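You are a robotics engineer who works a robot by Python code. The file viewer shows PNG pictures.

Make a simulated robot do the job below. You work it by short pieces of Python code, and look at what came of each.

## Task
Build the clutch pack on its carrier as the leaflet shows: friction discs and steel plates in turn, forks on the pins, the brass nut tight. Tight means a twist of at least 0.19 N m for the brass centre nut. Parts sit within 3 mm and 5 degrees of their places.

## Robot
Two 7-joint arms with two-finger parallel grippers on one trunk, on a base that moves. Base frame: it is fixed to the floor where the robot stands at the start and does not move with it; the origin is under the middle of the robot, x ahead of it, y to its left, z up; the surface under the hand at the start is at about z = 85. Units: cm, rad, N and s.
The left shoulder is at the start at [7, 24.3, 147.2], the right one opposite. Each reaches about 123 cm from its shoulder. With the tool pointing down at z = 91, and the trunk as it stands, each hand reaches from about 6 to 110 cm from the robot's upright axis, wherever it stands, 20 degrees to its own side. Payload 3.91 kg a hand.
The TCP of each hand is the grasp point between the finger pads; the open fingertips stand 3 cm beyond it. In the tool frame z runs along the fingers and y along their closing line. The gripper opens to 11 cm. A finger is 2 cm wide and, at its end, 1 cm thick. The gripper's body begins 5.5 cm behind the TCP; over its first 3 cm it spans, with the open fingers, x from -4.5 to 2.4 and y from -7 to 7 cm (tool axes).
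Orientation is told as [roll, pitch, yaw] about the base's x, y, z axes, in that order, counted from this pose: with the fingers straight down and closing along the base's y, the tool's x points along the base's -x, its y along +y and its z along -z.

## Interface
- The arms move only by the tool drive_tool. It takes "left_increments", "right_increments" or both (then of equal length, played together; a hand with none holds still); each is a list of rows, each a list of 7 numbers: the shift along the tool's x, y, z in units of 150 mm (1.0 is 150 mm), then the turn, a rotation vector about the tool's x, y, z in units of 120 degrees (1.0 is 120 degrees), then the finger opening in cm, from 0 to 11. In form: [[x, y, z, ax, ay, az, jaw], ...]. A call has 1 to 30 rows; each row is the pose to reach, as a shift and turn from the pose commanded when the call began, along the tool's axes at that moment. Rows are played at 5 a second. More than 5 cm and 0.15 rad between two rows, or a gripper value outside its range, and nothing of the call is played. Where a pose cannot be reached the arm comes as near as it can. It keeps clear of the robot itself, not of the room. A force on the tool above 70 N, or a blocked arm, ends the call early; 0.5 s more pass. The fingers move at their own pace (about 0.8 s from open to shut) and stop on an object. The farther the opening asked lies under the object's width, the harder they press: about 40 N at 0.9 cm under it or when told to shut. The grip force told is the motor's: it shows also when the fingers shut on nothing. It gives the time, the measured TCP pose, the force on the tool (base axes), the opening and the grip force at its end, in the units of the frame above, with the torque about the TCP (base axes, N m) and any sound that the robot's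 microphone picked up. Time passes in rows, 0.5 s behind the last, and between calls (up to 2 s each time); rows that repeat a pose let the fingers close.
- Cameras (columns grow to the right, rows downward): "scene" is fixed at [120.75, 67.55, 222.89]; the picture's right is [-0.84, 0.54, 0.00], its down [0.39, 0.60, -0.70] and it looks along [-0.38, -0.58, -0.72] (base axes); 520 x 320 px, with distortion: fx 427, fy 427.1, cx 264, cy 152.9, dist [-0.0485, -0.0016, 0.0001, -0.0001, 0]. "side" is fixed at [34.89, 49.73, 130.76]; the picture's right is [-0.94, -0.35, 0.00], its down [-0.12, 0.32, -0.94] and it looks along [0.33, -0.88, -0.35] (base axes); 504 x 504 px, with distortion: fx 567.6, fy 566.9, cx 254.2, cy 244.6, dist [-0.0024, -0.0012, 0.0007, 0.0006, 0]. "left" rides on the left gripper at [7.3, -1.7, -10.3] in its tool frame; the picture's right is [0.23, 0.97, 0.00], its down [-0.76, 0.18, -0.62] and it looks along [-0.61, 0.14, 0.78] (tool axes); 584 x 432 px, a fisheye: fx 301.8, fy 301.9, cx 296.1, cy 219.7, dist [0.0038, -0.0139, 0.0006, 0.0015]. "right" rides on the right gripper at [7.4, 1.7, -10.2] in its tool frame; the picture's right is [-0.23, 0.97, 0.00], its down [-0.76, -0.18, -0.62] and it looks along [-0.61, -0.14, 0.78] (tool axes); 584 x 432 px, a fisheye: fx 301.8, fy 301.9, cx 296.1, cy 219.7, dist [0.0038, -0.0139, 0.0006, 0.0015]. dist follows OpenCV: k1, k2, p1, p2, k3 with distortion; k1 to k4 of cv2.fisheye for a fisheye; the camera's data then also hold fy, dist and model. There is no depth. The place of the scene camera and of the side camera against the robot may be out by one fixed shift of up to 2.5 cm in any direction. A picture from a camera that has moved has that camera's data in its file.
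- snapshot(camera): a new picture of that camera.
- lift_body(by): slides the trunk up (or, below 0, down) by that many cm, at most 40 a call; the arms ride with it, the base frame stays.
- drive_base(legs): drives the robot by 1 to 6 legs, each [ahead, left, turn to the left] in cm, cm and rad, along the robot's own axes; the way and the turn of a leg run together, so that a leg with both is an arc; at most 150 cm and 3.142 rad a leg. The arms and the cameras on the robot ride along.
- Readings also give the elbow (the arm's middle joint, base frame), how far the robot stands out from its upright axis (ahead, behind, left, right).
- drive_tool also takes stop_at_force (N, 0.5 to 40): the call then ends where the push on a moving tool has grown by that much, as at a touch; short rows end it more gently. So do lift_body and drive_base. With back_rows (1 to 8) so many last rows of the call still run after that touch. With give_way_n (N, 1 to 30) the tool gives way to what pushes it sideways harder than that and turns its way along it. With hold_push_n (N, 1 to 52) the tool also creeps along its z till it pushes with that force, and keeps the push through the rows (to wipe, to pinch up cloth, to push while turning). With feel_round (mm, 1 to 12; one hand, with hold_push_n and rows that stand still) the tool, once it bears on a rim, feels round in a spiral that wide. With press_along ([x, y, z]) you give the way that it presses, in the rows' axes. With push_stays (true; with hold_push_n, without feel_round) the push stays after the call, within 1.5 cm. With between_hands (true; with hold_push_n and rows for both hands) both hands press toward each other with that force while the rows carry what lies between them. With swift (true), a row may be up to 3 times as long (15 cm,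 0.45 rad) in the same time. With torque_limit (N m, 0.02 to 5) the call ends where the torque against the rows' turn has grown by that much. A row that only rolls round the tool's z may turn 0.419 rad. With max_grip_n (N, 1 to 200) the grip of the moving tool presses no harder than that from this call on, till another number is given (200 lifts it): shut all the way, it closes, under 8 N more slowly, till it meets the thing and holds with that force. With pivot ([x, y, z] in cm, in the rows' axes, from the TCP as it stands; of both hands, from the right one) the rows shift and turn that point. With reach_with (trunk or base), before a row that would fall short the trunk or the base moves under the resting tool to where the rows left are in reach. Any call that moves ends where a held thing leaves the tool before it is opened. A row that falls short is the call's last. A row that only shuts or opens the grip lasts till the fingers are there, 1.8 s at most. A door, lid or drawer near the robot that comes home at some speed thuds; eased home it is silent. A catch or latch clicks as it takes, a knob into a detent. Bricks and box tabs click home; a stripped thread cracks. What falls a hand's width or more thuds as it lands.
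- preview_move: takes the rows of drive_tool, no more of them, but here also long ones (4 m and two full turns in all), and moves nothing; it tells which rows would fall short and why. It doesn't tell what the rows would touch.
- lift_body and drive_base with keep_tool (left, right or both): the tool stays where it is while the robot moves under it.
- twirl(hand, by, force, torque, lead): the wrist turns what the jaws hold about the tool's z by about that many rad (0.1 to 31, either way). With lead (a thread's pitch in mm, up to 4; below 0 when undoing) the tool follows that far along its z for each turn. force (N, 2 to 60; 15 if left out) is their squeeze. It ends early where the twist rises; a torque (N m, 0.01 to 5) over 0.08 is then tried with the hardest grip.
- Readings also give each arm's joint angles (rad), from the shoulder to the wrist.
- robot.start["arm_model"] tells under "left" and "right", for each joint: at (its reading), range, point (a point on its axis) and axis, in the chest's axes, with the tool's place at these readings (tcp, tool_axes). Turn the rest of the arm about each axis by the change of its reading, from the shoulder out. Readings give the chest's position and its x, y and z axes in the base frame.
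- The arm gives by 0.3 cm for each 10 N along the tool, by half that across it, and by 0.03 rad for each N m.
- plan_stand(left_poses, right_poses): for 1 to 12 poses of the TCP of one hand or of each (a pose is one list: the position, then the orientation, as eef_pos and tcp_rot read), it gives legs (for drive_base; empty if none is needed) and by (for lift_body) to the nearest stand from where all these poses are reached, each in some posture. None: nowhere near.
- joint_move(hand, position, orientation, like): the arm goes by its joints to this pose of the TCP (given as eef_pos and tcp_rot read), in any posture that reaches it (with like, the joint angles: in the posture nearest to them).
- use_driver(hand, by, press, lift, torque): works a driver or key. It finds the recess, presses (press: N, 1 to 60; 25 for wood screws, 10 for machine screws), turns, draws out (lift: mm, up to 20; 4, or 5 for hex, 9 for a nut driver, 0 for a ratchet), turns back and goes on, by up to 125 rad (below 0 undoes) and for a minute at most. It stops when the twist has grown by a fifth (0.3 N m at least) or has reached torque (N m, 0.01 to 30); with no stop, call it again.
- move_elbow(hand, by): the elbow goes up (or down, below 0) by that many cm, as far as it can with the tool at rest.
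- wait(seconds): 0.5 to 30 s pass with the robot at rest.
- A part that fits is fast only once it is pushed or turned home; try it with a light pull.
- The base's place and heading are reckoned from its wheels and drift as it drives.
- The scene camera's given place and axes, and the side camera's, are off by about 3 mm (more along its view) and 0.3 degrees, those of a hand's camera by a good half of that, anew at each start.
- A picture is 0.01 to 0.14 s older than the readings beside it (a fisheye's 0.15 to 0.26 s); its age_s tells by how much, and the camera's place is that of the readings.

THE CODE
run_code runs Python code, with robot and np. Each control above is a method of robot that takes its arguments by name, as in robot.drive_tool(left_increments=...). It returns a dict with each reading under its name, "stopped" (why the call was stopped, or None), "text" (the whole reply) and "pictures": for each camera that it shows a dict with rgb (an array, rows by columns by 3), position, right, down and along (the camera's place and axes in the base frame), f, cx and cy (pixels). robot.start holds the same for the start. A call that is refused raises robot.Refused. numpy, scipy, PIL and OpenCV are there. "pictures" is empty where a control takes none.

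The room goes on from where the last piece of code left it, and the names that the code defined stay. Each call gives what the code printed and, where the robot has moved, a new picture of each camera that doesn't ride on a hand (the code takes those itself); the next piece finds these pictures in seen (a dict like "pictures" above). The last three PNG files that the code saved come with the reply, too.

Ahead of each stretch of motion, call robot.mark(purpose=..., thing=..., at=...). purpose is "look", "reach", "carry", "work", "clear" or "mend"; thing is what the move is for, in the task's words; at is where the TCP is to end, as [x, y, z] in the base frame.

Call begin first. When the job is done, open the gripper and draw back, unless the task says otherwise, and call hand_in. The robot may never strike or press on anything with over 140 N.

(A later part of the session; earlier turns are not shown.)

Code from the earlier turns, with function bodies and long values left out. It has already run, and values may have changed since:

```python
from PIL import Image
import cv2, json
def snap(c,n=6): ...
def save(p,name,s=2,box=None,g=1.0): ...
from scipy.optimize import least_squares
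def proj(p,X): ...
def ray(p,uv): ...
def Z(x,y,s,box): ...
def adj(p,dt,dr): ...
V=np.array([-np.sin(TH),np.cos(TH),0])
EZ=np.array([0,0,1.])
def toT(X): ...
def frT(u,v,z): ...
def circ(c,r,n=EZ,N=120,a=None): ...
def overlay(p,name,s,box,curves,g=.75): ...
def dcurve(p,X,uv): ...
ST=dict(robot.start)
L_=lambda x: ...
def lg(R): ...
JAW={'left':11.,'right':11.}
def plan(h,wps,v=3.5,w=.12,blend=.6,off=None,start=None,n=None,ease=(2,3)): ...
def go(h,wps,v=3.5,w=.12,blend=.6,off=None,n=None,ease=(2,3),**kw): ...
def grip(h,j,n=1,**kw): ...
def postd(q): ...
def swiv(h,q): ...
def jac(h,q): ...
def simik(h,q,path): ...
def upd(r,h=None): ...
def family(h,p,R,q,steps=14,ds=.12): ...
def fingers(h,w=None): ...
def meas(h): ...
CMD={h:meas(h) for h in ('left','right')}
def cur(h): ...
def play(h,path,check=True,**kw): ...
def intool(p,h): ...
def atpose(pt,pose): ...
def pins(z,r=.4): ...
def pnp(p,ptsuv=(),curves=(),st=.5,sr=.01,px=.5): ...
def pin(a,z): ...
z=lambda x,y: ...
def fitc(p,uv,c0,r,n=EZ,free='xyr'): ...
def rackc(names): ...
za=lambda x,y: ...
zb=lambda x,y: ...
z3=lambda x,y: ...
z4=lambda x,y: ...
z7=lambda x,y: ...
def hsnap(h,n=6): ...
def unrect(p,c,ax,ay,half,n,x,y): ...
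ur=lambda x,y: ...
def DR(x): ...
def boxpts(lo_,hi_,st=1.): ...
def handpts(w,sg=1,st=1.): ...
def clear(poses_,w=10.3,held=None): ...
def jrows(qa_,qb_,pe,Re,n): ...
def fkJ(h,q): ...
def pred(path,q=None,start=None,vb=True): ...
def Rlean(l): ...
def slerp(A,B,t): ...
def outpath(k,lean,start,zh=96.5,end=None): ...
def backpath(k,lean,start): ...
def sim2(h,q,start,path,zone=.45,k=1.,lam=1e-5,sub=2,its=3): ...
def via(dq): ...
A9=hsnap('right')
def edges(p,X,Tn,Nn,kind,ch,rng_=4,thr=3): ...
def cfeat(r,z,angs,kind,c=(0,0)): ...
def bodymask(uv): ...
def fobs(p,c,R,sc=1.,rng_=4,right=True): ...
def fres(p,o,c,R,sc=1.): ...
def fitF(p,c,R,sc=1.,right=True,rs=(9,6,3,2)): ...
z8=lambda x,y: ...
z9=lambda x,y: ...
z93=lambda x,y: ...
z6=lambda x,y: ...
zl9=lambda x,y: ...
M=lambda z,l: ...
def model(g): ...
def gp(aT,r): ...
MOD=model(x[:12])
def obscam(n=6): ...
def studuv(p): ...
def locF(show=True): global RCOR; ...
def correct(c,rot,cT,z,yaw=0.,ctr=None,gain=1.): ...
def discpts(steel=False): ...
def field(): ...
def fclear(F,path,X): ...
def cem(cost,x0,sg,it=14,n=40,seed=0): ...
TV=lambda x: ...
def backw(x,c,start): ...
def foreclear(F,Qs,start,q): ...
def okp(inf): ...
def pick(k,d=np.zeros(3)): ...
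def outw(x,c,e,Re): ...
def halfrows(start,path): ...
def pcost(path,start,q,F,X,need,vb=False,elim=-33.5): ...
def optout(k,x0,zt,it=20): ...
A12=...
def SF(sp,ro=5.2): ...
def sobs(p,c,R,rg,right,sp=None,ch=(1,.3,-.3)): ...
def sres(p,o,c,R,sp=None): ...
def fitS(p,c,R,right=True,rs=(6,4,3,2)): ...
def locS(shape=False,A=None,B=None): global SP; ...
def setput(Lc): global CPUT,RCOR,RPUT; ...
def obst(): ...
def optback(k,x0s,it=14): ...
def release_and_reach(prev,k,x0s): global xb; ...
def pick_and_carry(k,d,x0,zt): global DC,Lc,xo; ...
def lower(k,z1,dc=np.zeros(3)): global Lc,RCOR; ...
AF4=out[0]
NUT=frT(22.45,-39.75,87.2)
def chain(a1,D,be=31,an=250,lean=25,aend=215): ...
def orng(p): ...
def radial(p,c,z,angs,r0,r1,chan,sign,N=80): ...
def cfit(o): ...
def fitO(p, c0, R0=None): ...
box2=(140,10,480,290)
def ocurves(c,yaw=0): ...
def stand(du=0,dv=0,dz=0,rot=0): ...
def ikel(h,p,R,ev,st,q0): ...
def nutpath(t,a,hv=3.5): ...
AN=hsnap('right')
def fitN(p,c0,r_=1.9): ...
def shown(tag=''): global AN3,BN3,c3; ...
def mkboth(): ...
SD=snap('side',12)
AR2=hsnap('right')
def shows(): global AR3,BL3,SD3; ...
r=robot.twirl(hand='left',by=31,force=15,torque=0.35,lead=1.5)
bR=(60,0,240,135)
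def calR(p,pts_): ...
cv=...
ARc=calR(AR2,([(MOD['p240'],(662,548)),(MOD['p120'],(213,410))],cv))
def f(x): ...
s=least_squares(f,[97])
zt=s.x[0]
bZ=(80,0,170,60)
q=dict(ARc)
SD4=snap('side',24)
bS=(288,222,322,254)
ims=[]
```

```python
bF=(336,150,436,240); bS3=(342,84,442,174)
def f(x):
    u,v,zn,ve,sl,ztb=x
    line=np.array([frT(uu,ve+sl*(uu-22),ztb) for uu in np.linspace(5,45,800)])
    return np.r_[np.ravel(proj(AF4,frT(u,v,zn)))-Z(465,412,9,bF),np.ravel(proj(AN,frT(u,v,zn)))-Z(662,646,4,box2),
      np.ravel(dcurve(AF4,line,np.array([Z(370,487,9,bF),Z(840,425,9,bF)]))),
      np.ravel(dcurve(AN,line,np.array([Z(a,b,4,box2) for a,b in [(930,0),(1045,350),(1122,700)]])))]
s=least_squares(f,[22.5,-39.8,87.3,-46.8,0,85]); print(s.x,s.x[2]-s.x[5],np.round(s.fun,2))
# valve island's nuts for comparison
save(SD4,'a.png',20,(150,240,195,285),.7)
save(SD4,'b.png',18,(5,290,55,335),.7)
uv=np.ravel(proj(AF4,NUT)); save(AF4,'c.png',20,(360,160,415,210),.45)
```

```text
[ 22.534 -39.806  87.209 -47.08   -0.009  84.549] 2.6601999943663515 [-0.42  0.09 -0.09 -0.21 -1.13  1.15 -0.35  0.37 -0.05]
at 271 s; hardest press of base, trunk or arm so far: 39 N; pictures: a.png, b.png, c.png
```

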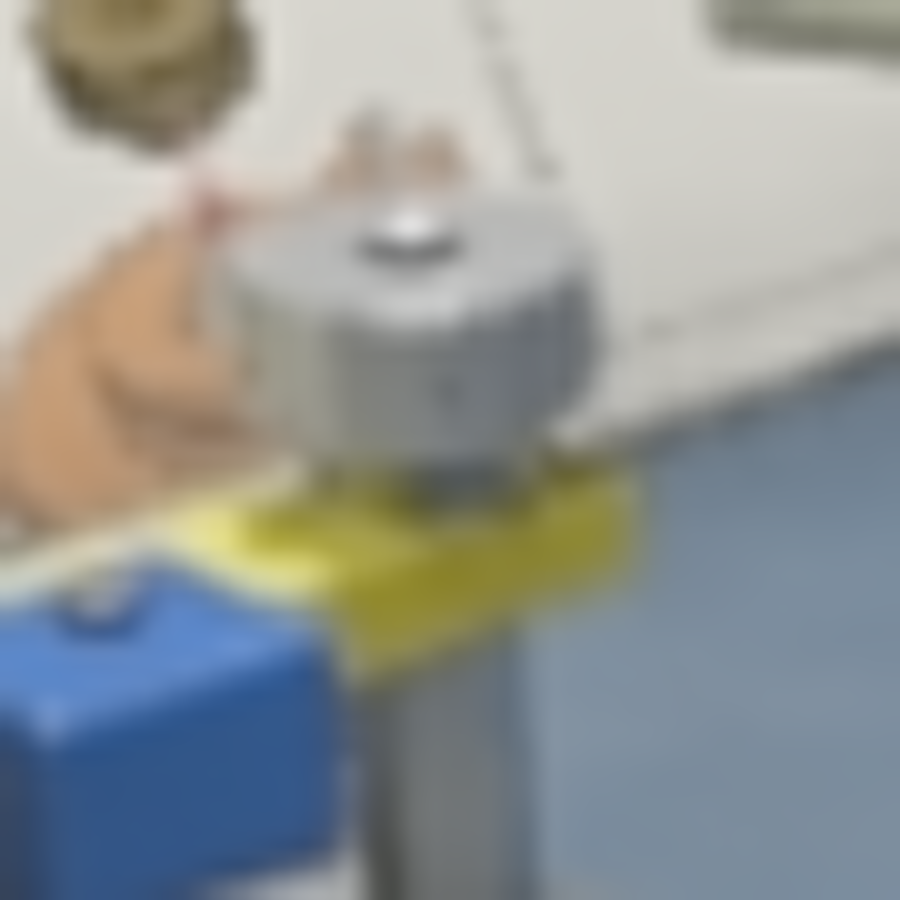

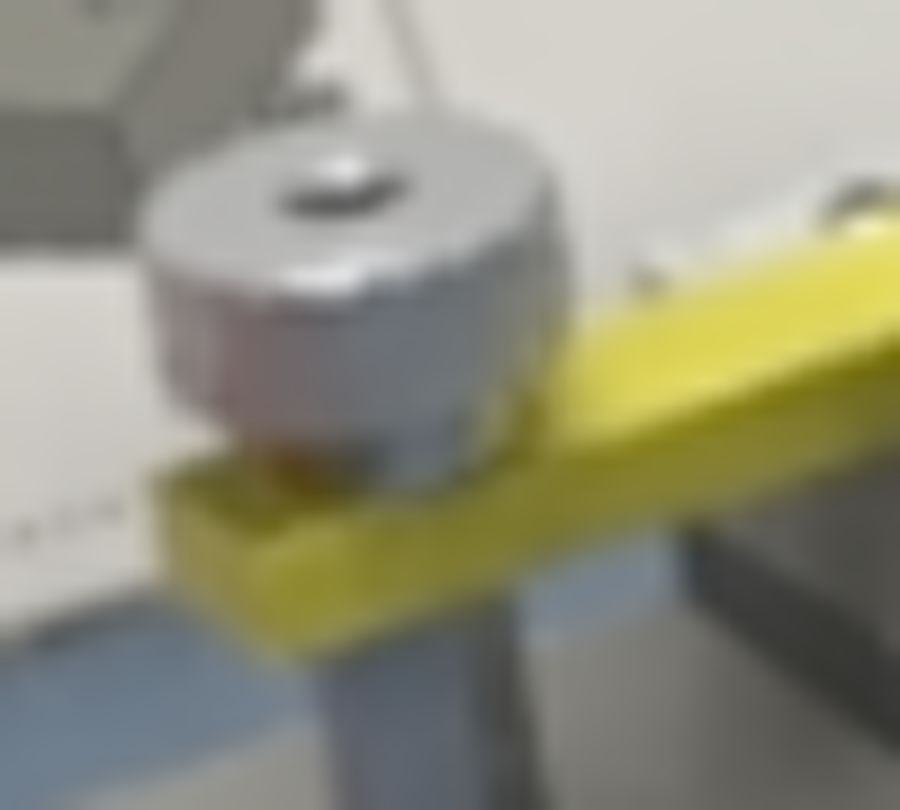

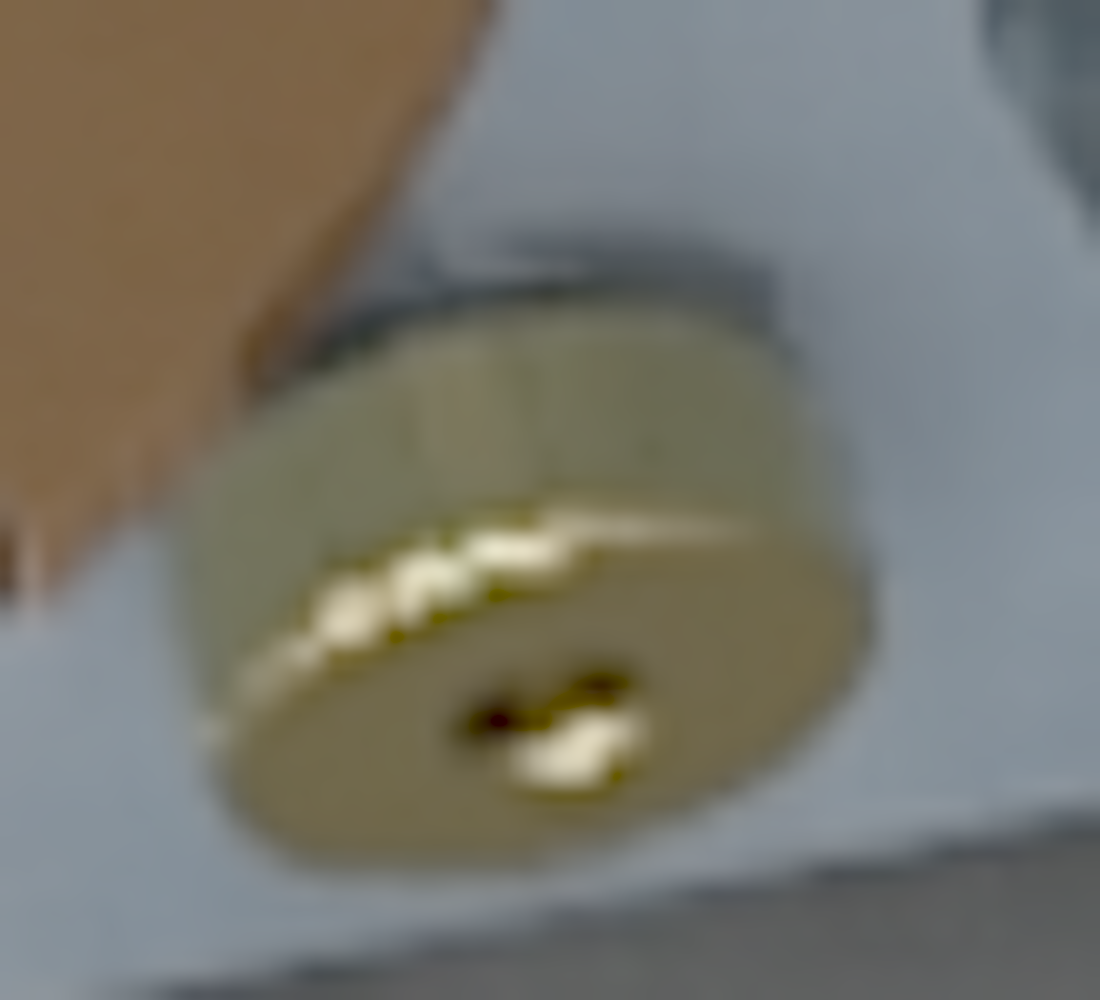

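```python
robot.mark(purpose='work',thing='brass nut',at=L_(meas('left')[0]))
r=grip('left',3.35)
R_a=meas('left')[1]; M0=np.array(r['left_wrist_torque'])
rows=[[0.,0.,0.,0.,0.,float(0.02*(i+1)/np.radians(120)),3.35] for i in range(16)]
r=robot.drive_tool(left_increments=rows,torque_limit=0.3)
upd(r,'left'); CMD['left']=meas('left')
print('turned',lg(R_a.T@meas('left')[1]),'torque',M0,r['left_wrist_torque'])
print(r['text'][-300:])
```

```text
t 271.3 left stop: None | pos [59.55, -45.45, 98.04] T [ 0.44 -0.02 98.04] rot [-0.015, -0.004, 2.413] F [-0.4, -1.9, -0.4] M [0.01, -0.02, 0.0] w 3.74 g 17.3 
   q [1.297, -0.131, -1.813, 1.267, -1.792, 1.307, 0.738] elT [-27.  40. 132.] swivel 89 post 32.9
   extra {'left_mean force': [-0.15, -0.63, -0.03], 'right_mean force': [-0.1, 0.12, -0.03]}
t 272.4 left stop: stopped in row 3 (left hand): the torque grew by the amount asked; the commanded pose is now the measured one | pos [59.5, -45.4, 98.05] T [ 0.38  0.01 98.05] rot [-0.011, 0.001, 2.393] F [1.6, 0.2, 0.6] M [0.02, 0.01, -0.11] w 3.74 g 16.8 
   q [1.297, -0.127, -1.813, 1.274, -1.796, 1.3, 0.721] elT [-27.  40. 132.] swivel 89 post 32.6
   extra {'stopped in row 3 (left hand)': 'the torque grew by the amount asked; the commanded pose is now the measured one'}
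turned [-0.004  0.005  0.02 ] torque [ 0.01 -0.02  0.  ] [0.02, 0.01, -0.11]
.5]
chest position: [-7.1, -12.1, 147.0]
chest axes: [[1.0, -0.0017, -0.0073], [0.0018, 1.0, 0.0034], [0.0073, -0.0035, 1.0]]
hardest press of base, trunk or arm so far: 39 N
stops so far: 2
stopped in row 3 (left hand): the torque grew by the amount asked; the commanded pose is now the measured one
at 272 s; hardest press of base, trunk or arm so far: 39 N; pictures: scene, side
```

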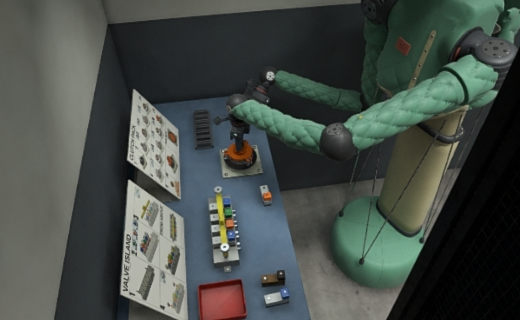

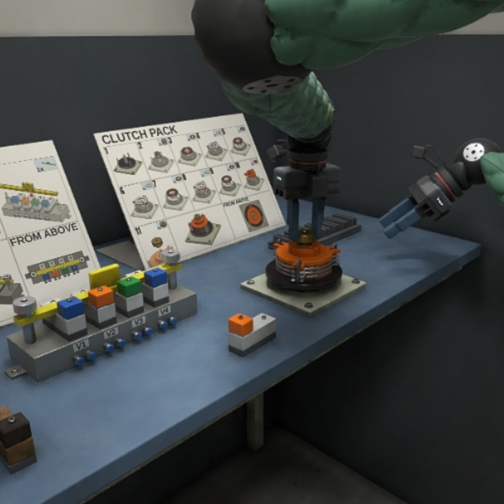

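```python
pL,RL_=meas('left')[:2]
pend=frT(-3,10,109)
pp=plan('left',[(pL+5*EZ,RL_),(pend,RL_)])
Qs=np.array(sim2('left',np.array(ST['left_joint angles']),(pL,RL_),pp)); print([round(postd(q),1) for q in Qs],np.round(Qs[-1],2))
assert min(postd(q) for q in Qs)>12
robot.mark(purpose='clear',thing='brass nut',at=L_(pend))
r=grip('left',6.0)
r=go('left',[(pL+5*EZ,RL_,6.5),(pend,RL_,7.0)])
AR5=hsnap('right'); SD5=snap('side',12); BL5=hsnap('left')
save(AR5,'a.png',8,(60,0,240,135),.6)
save(SD5,'b.png',14,(265,205,345,295),0.7)
save(BL5,'c.png',2,None,.8)
```

```text
[np.float64(32.4), np.float64(31.9), np.float64(30.3), np.float64(27.8), np.float64(24.9), np.float64(22.8), np.float64(21.4), np.float64(20.8)] [ 1.41  0.1  -1.73  1.57 -1.75  1.4   0.75]
t 272.9 left stop: None | pos [59.52, -45.48, 98.08] T [ 0.43 -0.05 98.08] rot [-0.011, -0.001, 2.393] F [-0.3, 1.2, 0.1] M [0.0, -0.02, 0.01] w 5.97 g 0.1 
   q [1.297, -0.129, -1.813, 1.271, -1.792, 1.302, 0.717] elT [-27.  40. 132.] swivel 89 post 32.8
   extra {'left_mean force': [0.54, -0.1, -0.08], 'right_mean force': [-0.03, -0.46, -0.02]}
t 275.1 left stop: None | pos [60.27, -34.83, 109.1] T [ -3.11  10.02 109.1 ] rot [-0.011, 0.003, 2.393] F [-0.4, 0.2, 1.2] M [0.0, -0.02, -0.01] w 6.94 g 0.0 
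   q [1.424, 0.093, -1.747, 1.569, -1.737, 1.384, 0.763] elT [-30.  52. 138.] swivel 88 post 20.7
   meas-cmd [-0.11  0.02  0.1 ] [-0.001 -0.002  0.   ]
at 275 s; hardest press of base, trunk or arm so far: 39 N; pictures: scene, side, a.png, b.png, c.png
```

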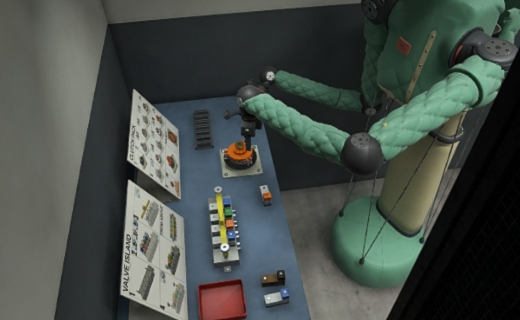

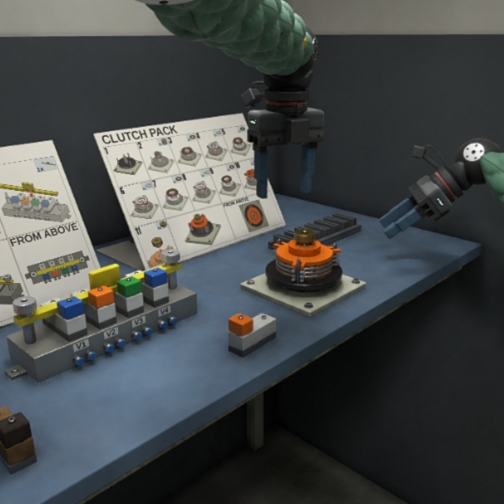

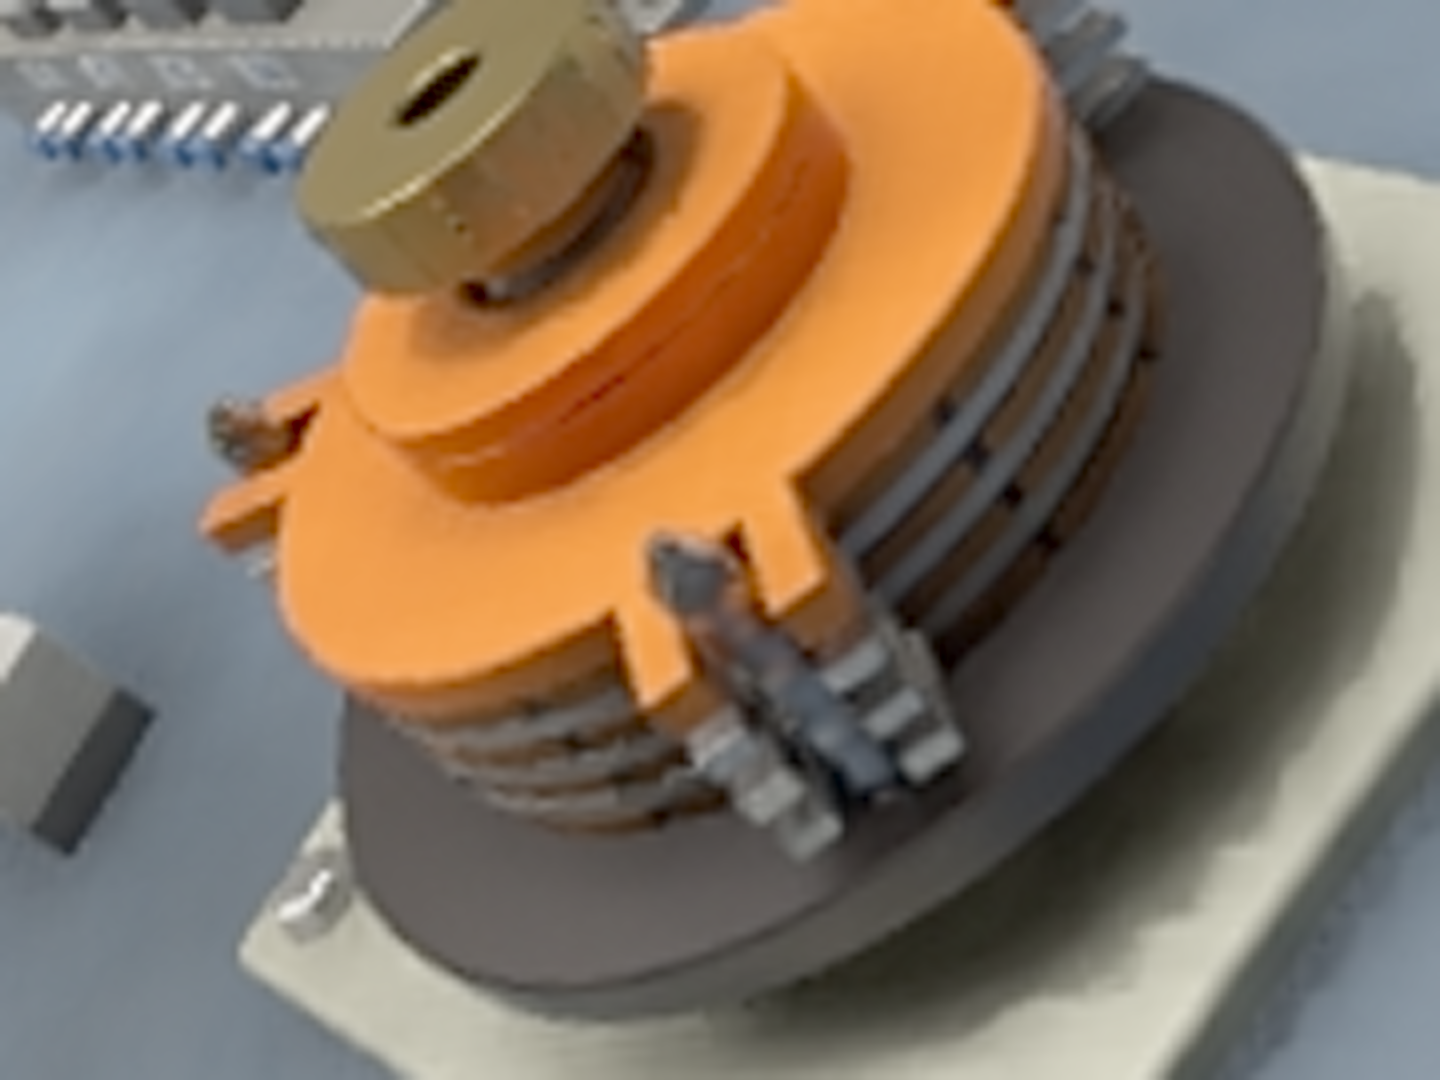

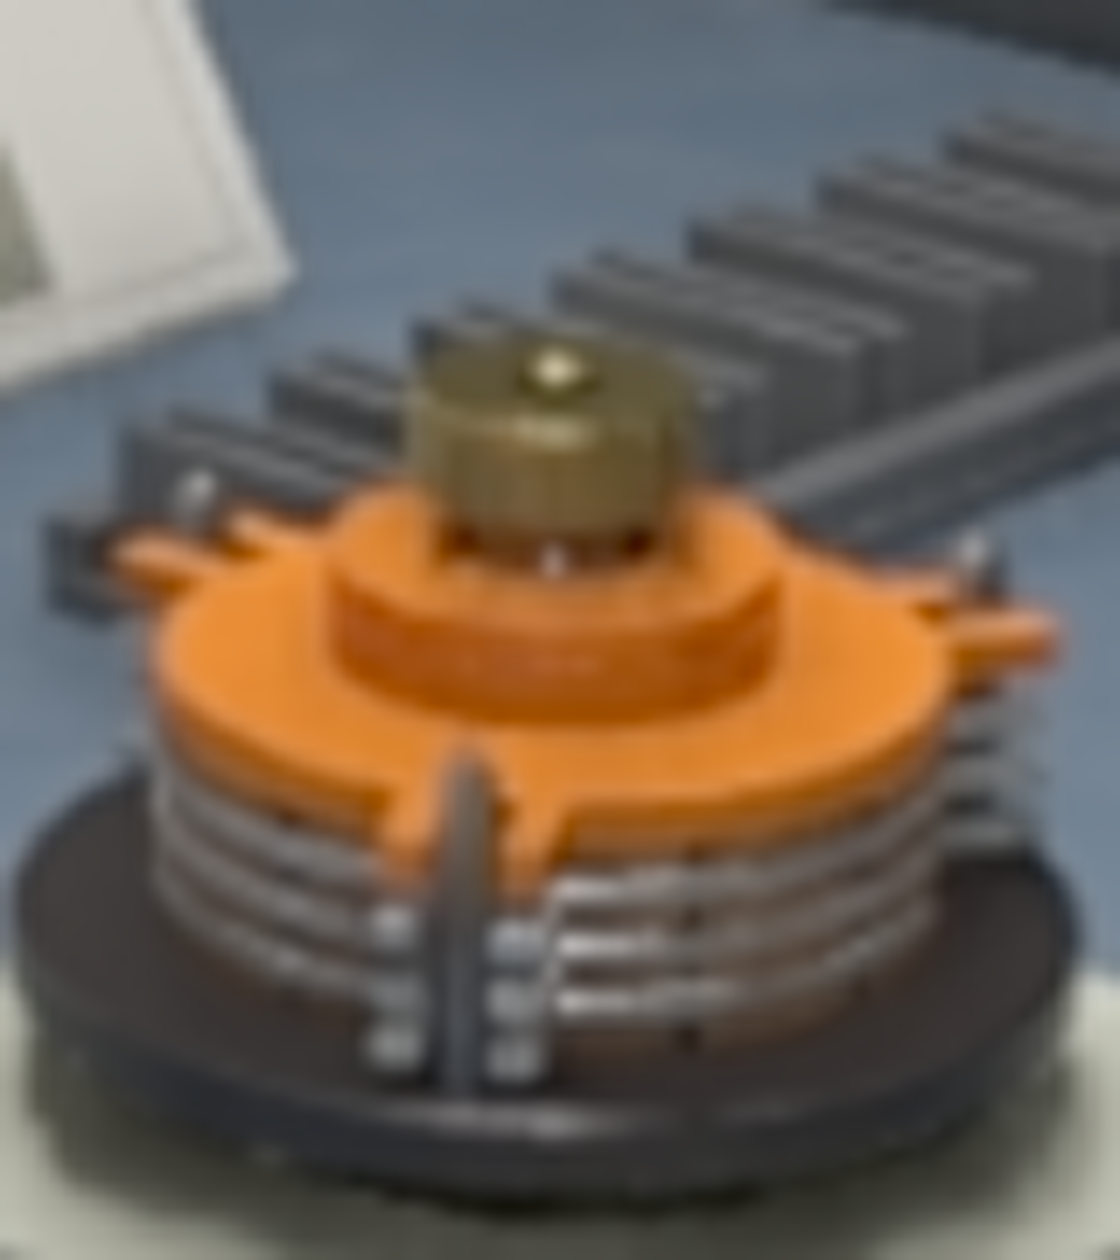

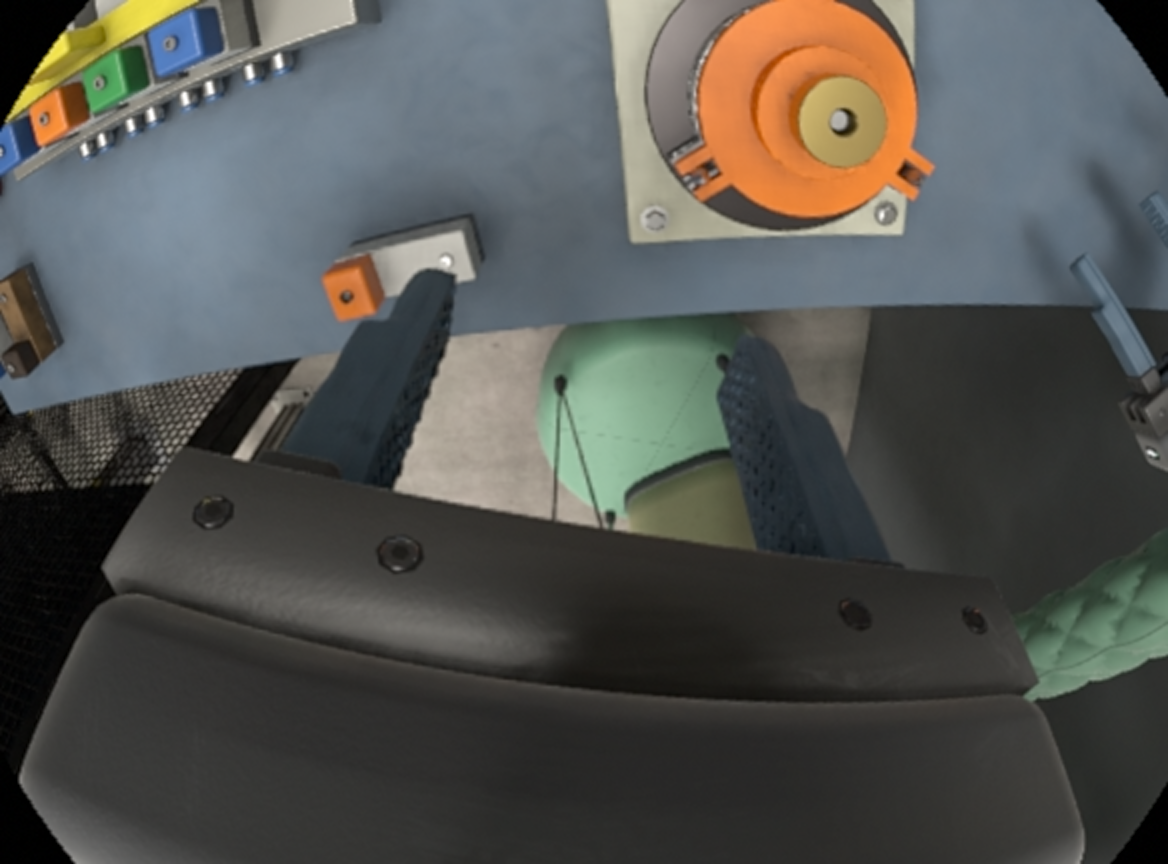

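```python
P0=frT(26.4,0,85.8); upv=frT(41.6,0,111.7)-P0; upv/=np.linalg.norm(upv); nrm=np.cross(V,upv)
d=np.ravel(ray(SD5,np.array([202.,227.]))) if not isinstance(ray(SD5,np.array([202.,227.])),tuple) else ray(SD5,np.array([202.,227.]))[1]
o_=np.array(SD5['position']); Xc=o_+d*((P0-o_)@nrm)/(d@nrm); print(toT(Xc))
cands=[]
for k_,p in list(globals().items()):
    if isinstance(p,dict) and 'rgb' in p and 'position' in p:
        try:
            uv=np.ravel(proj(p,Xc)); dd=Xc-np.array(p['position']); H_,W_=p['rgb'].shape[:2]
            if 10<uv[0]<W_-10 and 10<uv[1]<H_-10 and dd@np.array(p['along'])>0:
                cands.append((round(p['f']/np.linalg.norm(dd)*abs(dd@nrm/np.linalg.norm(dd))**.5,1),k_,np.round(uv)))
        except Exception as e: pass
cands.sort(key=lambda x:-x[0]); print(cands[:14])
tiles=[]
for sc_,k_,uv in cands[:9]:
    p=globals()[k_]; g_=np.linspace(-7,7,450); GX,GY=np.meshgrid(g_,g_)
    X=Xc+(-GX.ravel())[:,None]*V+(-GY.ravel())[:,None]*upv
    uv=proj(p,X).astype(np.float32)
    tiles.append(np.clip(cv2.remap(p['rgb'].astype(np.float32),uv[:,0].reshape(450,450),uv[:,1].reshape(450,450),cv2.INTER_CUBIC),0,255).astype(np.uint8))
while len(tiles)<9: tiles.append(tiles[0]*0)
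Image.fromarray(np.vstack([np.hstack(tiles[i:i+3]) for i in (0,3,6)])).save('a.png')
```

```text
[29.78   1.334 91.56 ]
[(np.float64(8.0), 'A9', array([519.,  39.])), (np.float64(8.0), 'A12', array([518.,  35.])), (np.float64(7.9), 'A9c', array([522.,  40.])), (np.float64(7.1), 'B8', array([39., 49.])), (np.float64(7.1), 'B9', array([38., 47.])), (np.float64(7.0), 'OBS', array([36., 47.])), (np.float64(7.0), 'B10', array([37., 47.])), (np.float64(7.0), 'B12', array([37., 47.])), (np.float64(7.0), 'B', array([37., 47.])), (np.float64(7.0), 'BO3', array([37., 47.])), (np.float64(7.0), 'BO4', array([37., 47.])), (np.float64(7.0), 'BO5', array([37., 46.])), (np.float64(7.0), 'BN', array([37., 47.])), (np.float64(7.0), 'BN3', array([37., 47.]))]
at 275 s; hardest press of base, trunk or arm so far: 39 N; pictures: a.png
```

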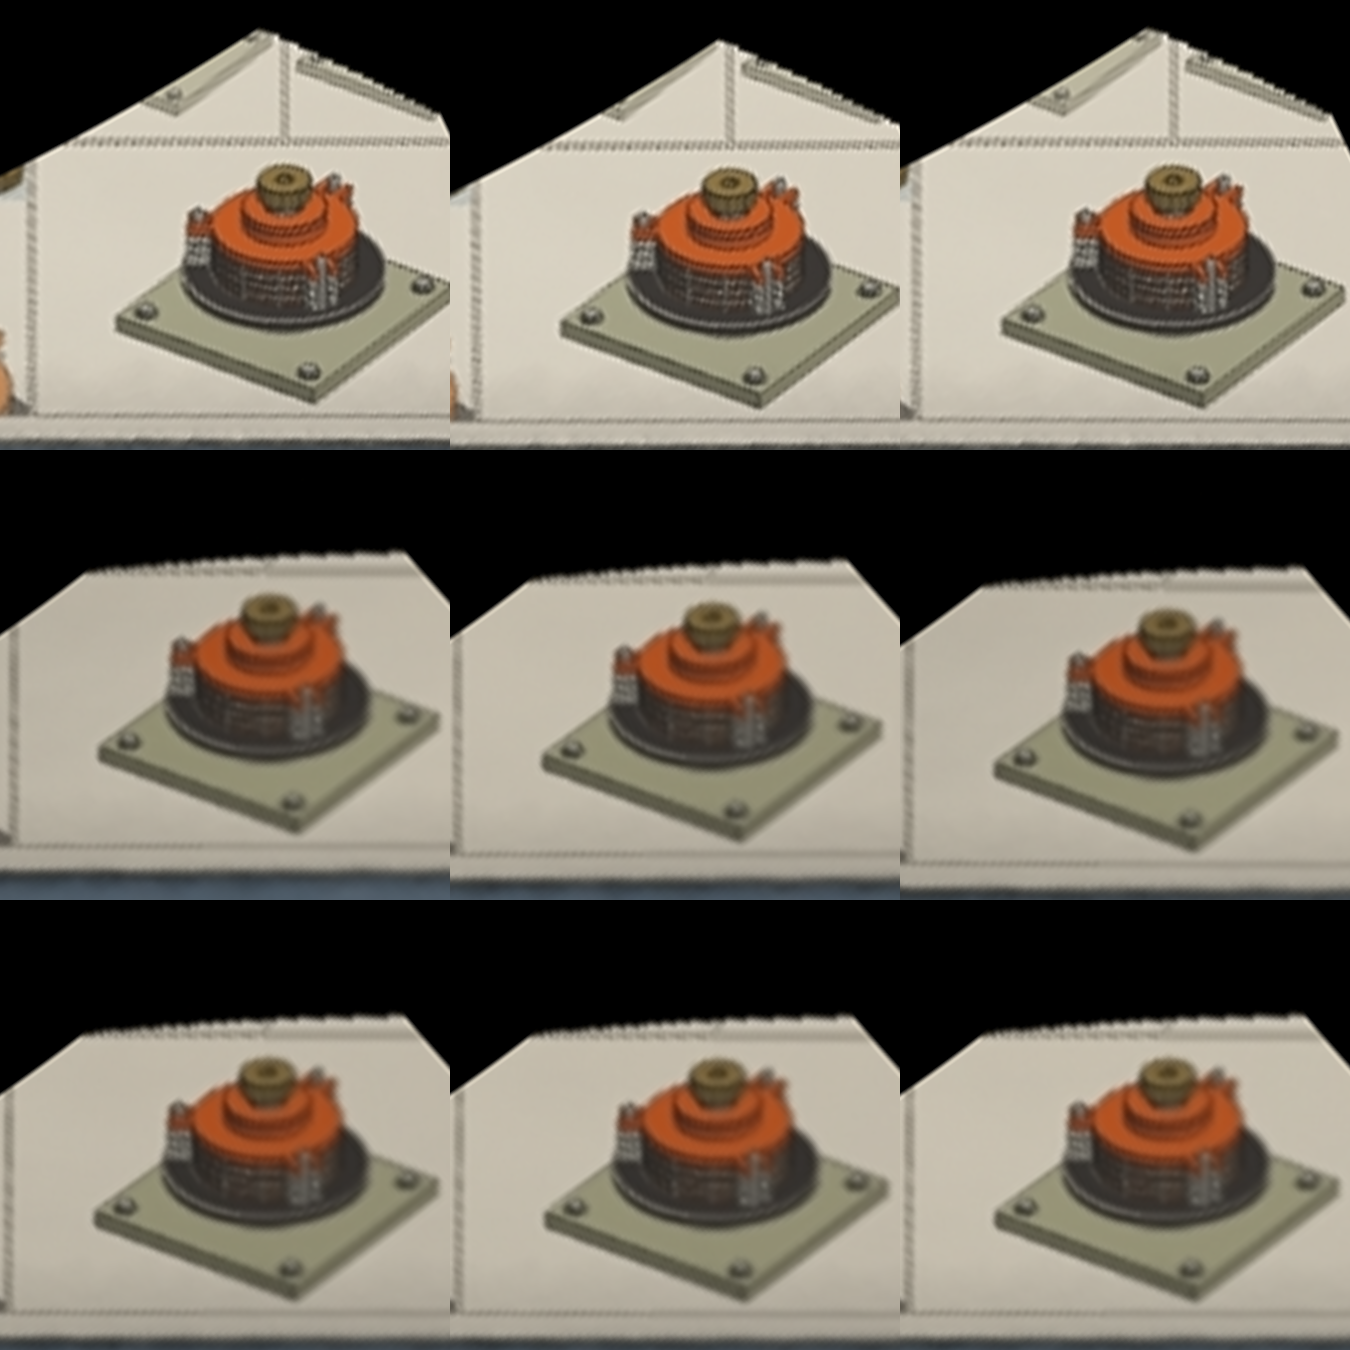

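```python
def rl(p,N=1200,hf=3.6):
    g_=np.linspace(-hf,hf,N); GX,GY=np.meshgrid(g_+1.8,g_+0.7)
    X=Xc+(-GX.ravel())[:,None]*V+(-GY.ravel())[:,None]*upv
    uv=proj(p,X).astype(np.float32)
    return cv2.remap(p['rgb'].astype(np.float32),uv[:,0].reshape(N,N),uv[:,1].reshape(N,N),cv2.INTER_LANCZOS4)
ims=[rl(p) for p in (A9,A12)]
Wm=np.eye(2,3,dtype=np.float32); Wm[0,2]=-25; Wm[1,2]=22
gb=lambda a:cv2.GaussianBlur(a.mean(2),(0,0),10)
cc_,Wm=cv2.findTransformECC(gb(ims[0]),gb(ims[1]),Wm,cv2.MOTION_AFFINE,(3,200,1e-6))
b_=cv2.warpAffine(ims[1],Wm,(1200,1200),flags=cv2.INTER_LINEAR+cv2.WARP_INVERSE_MAP,borderMode=cv2.BORDER_REPLICATE)
Image.fromarray(np.clip((ims[0]+b_)/2,0,255).astype(np.uint8)).save('a.png')
```

```text
at 275 s; hardest press of base, trunk or arm so far: 39 N; pictures: a.png
```

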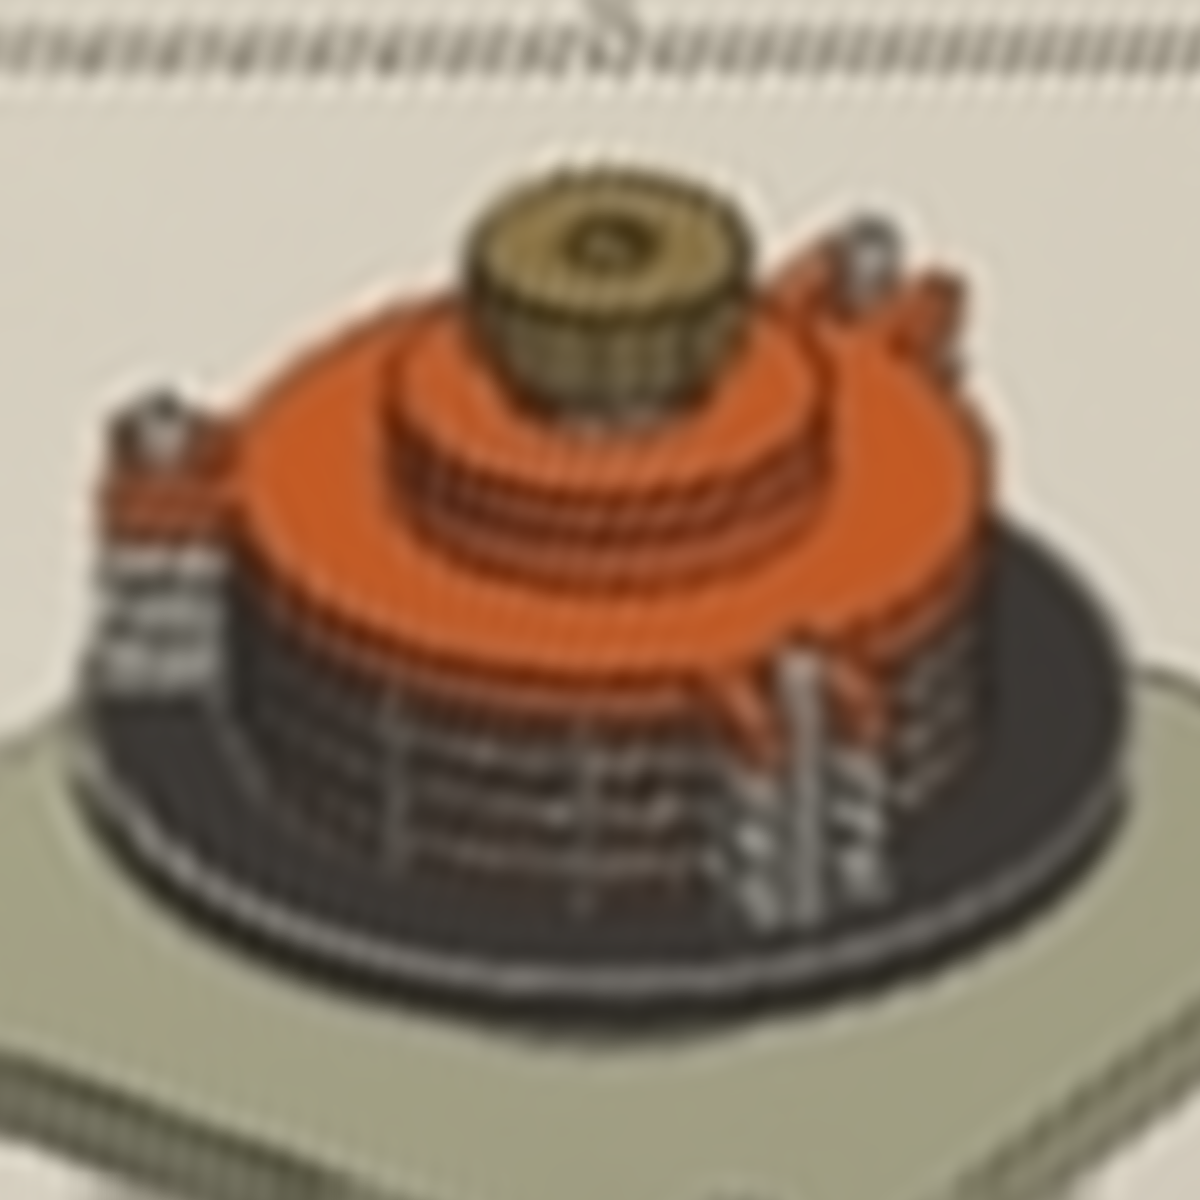

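Request:
hand_in()

```text
Handed in.
```

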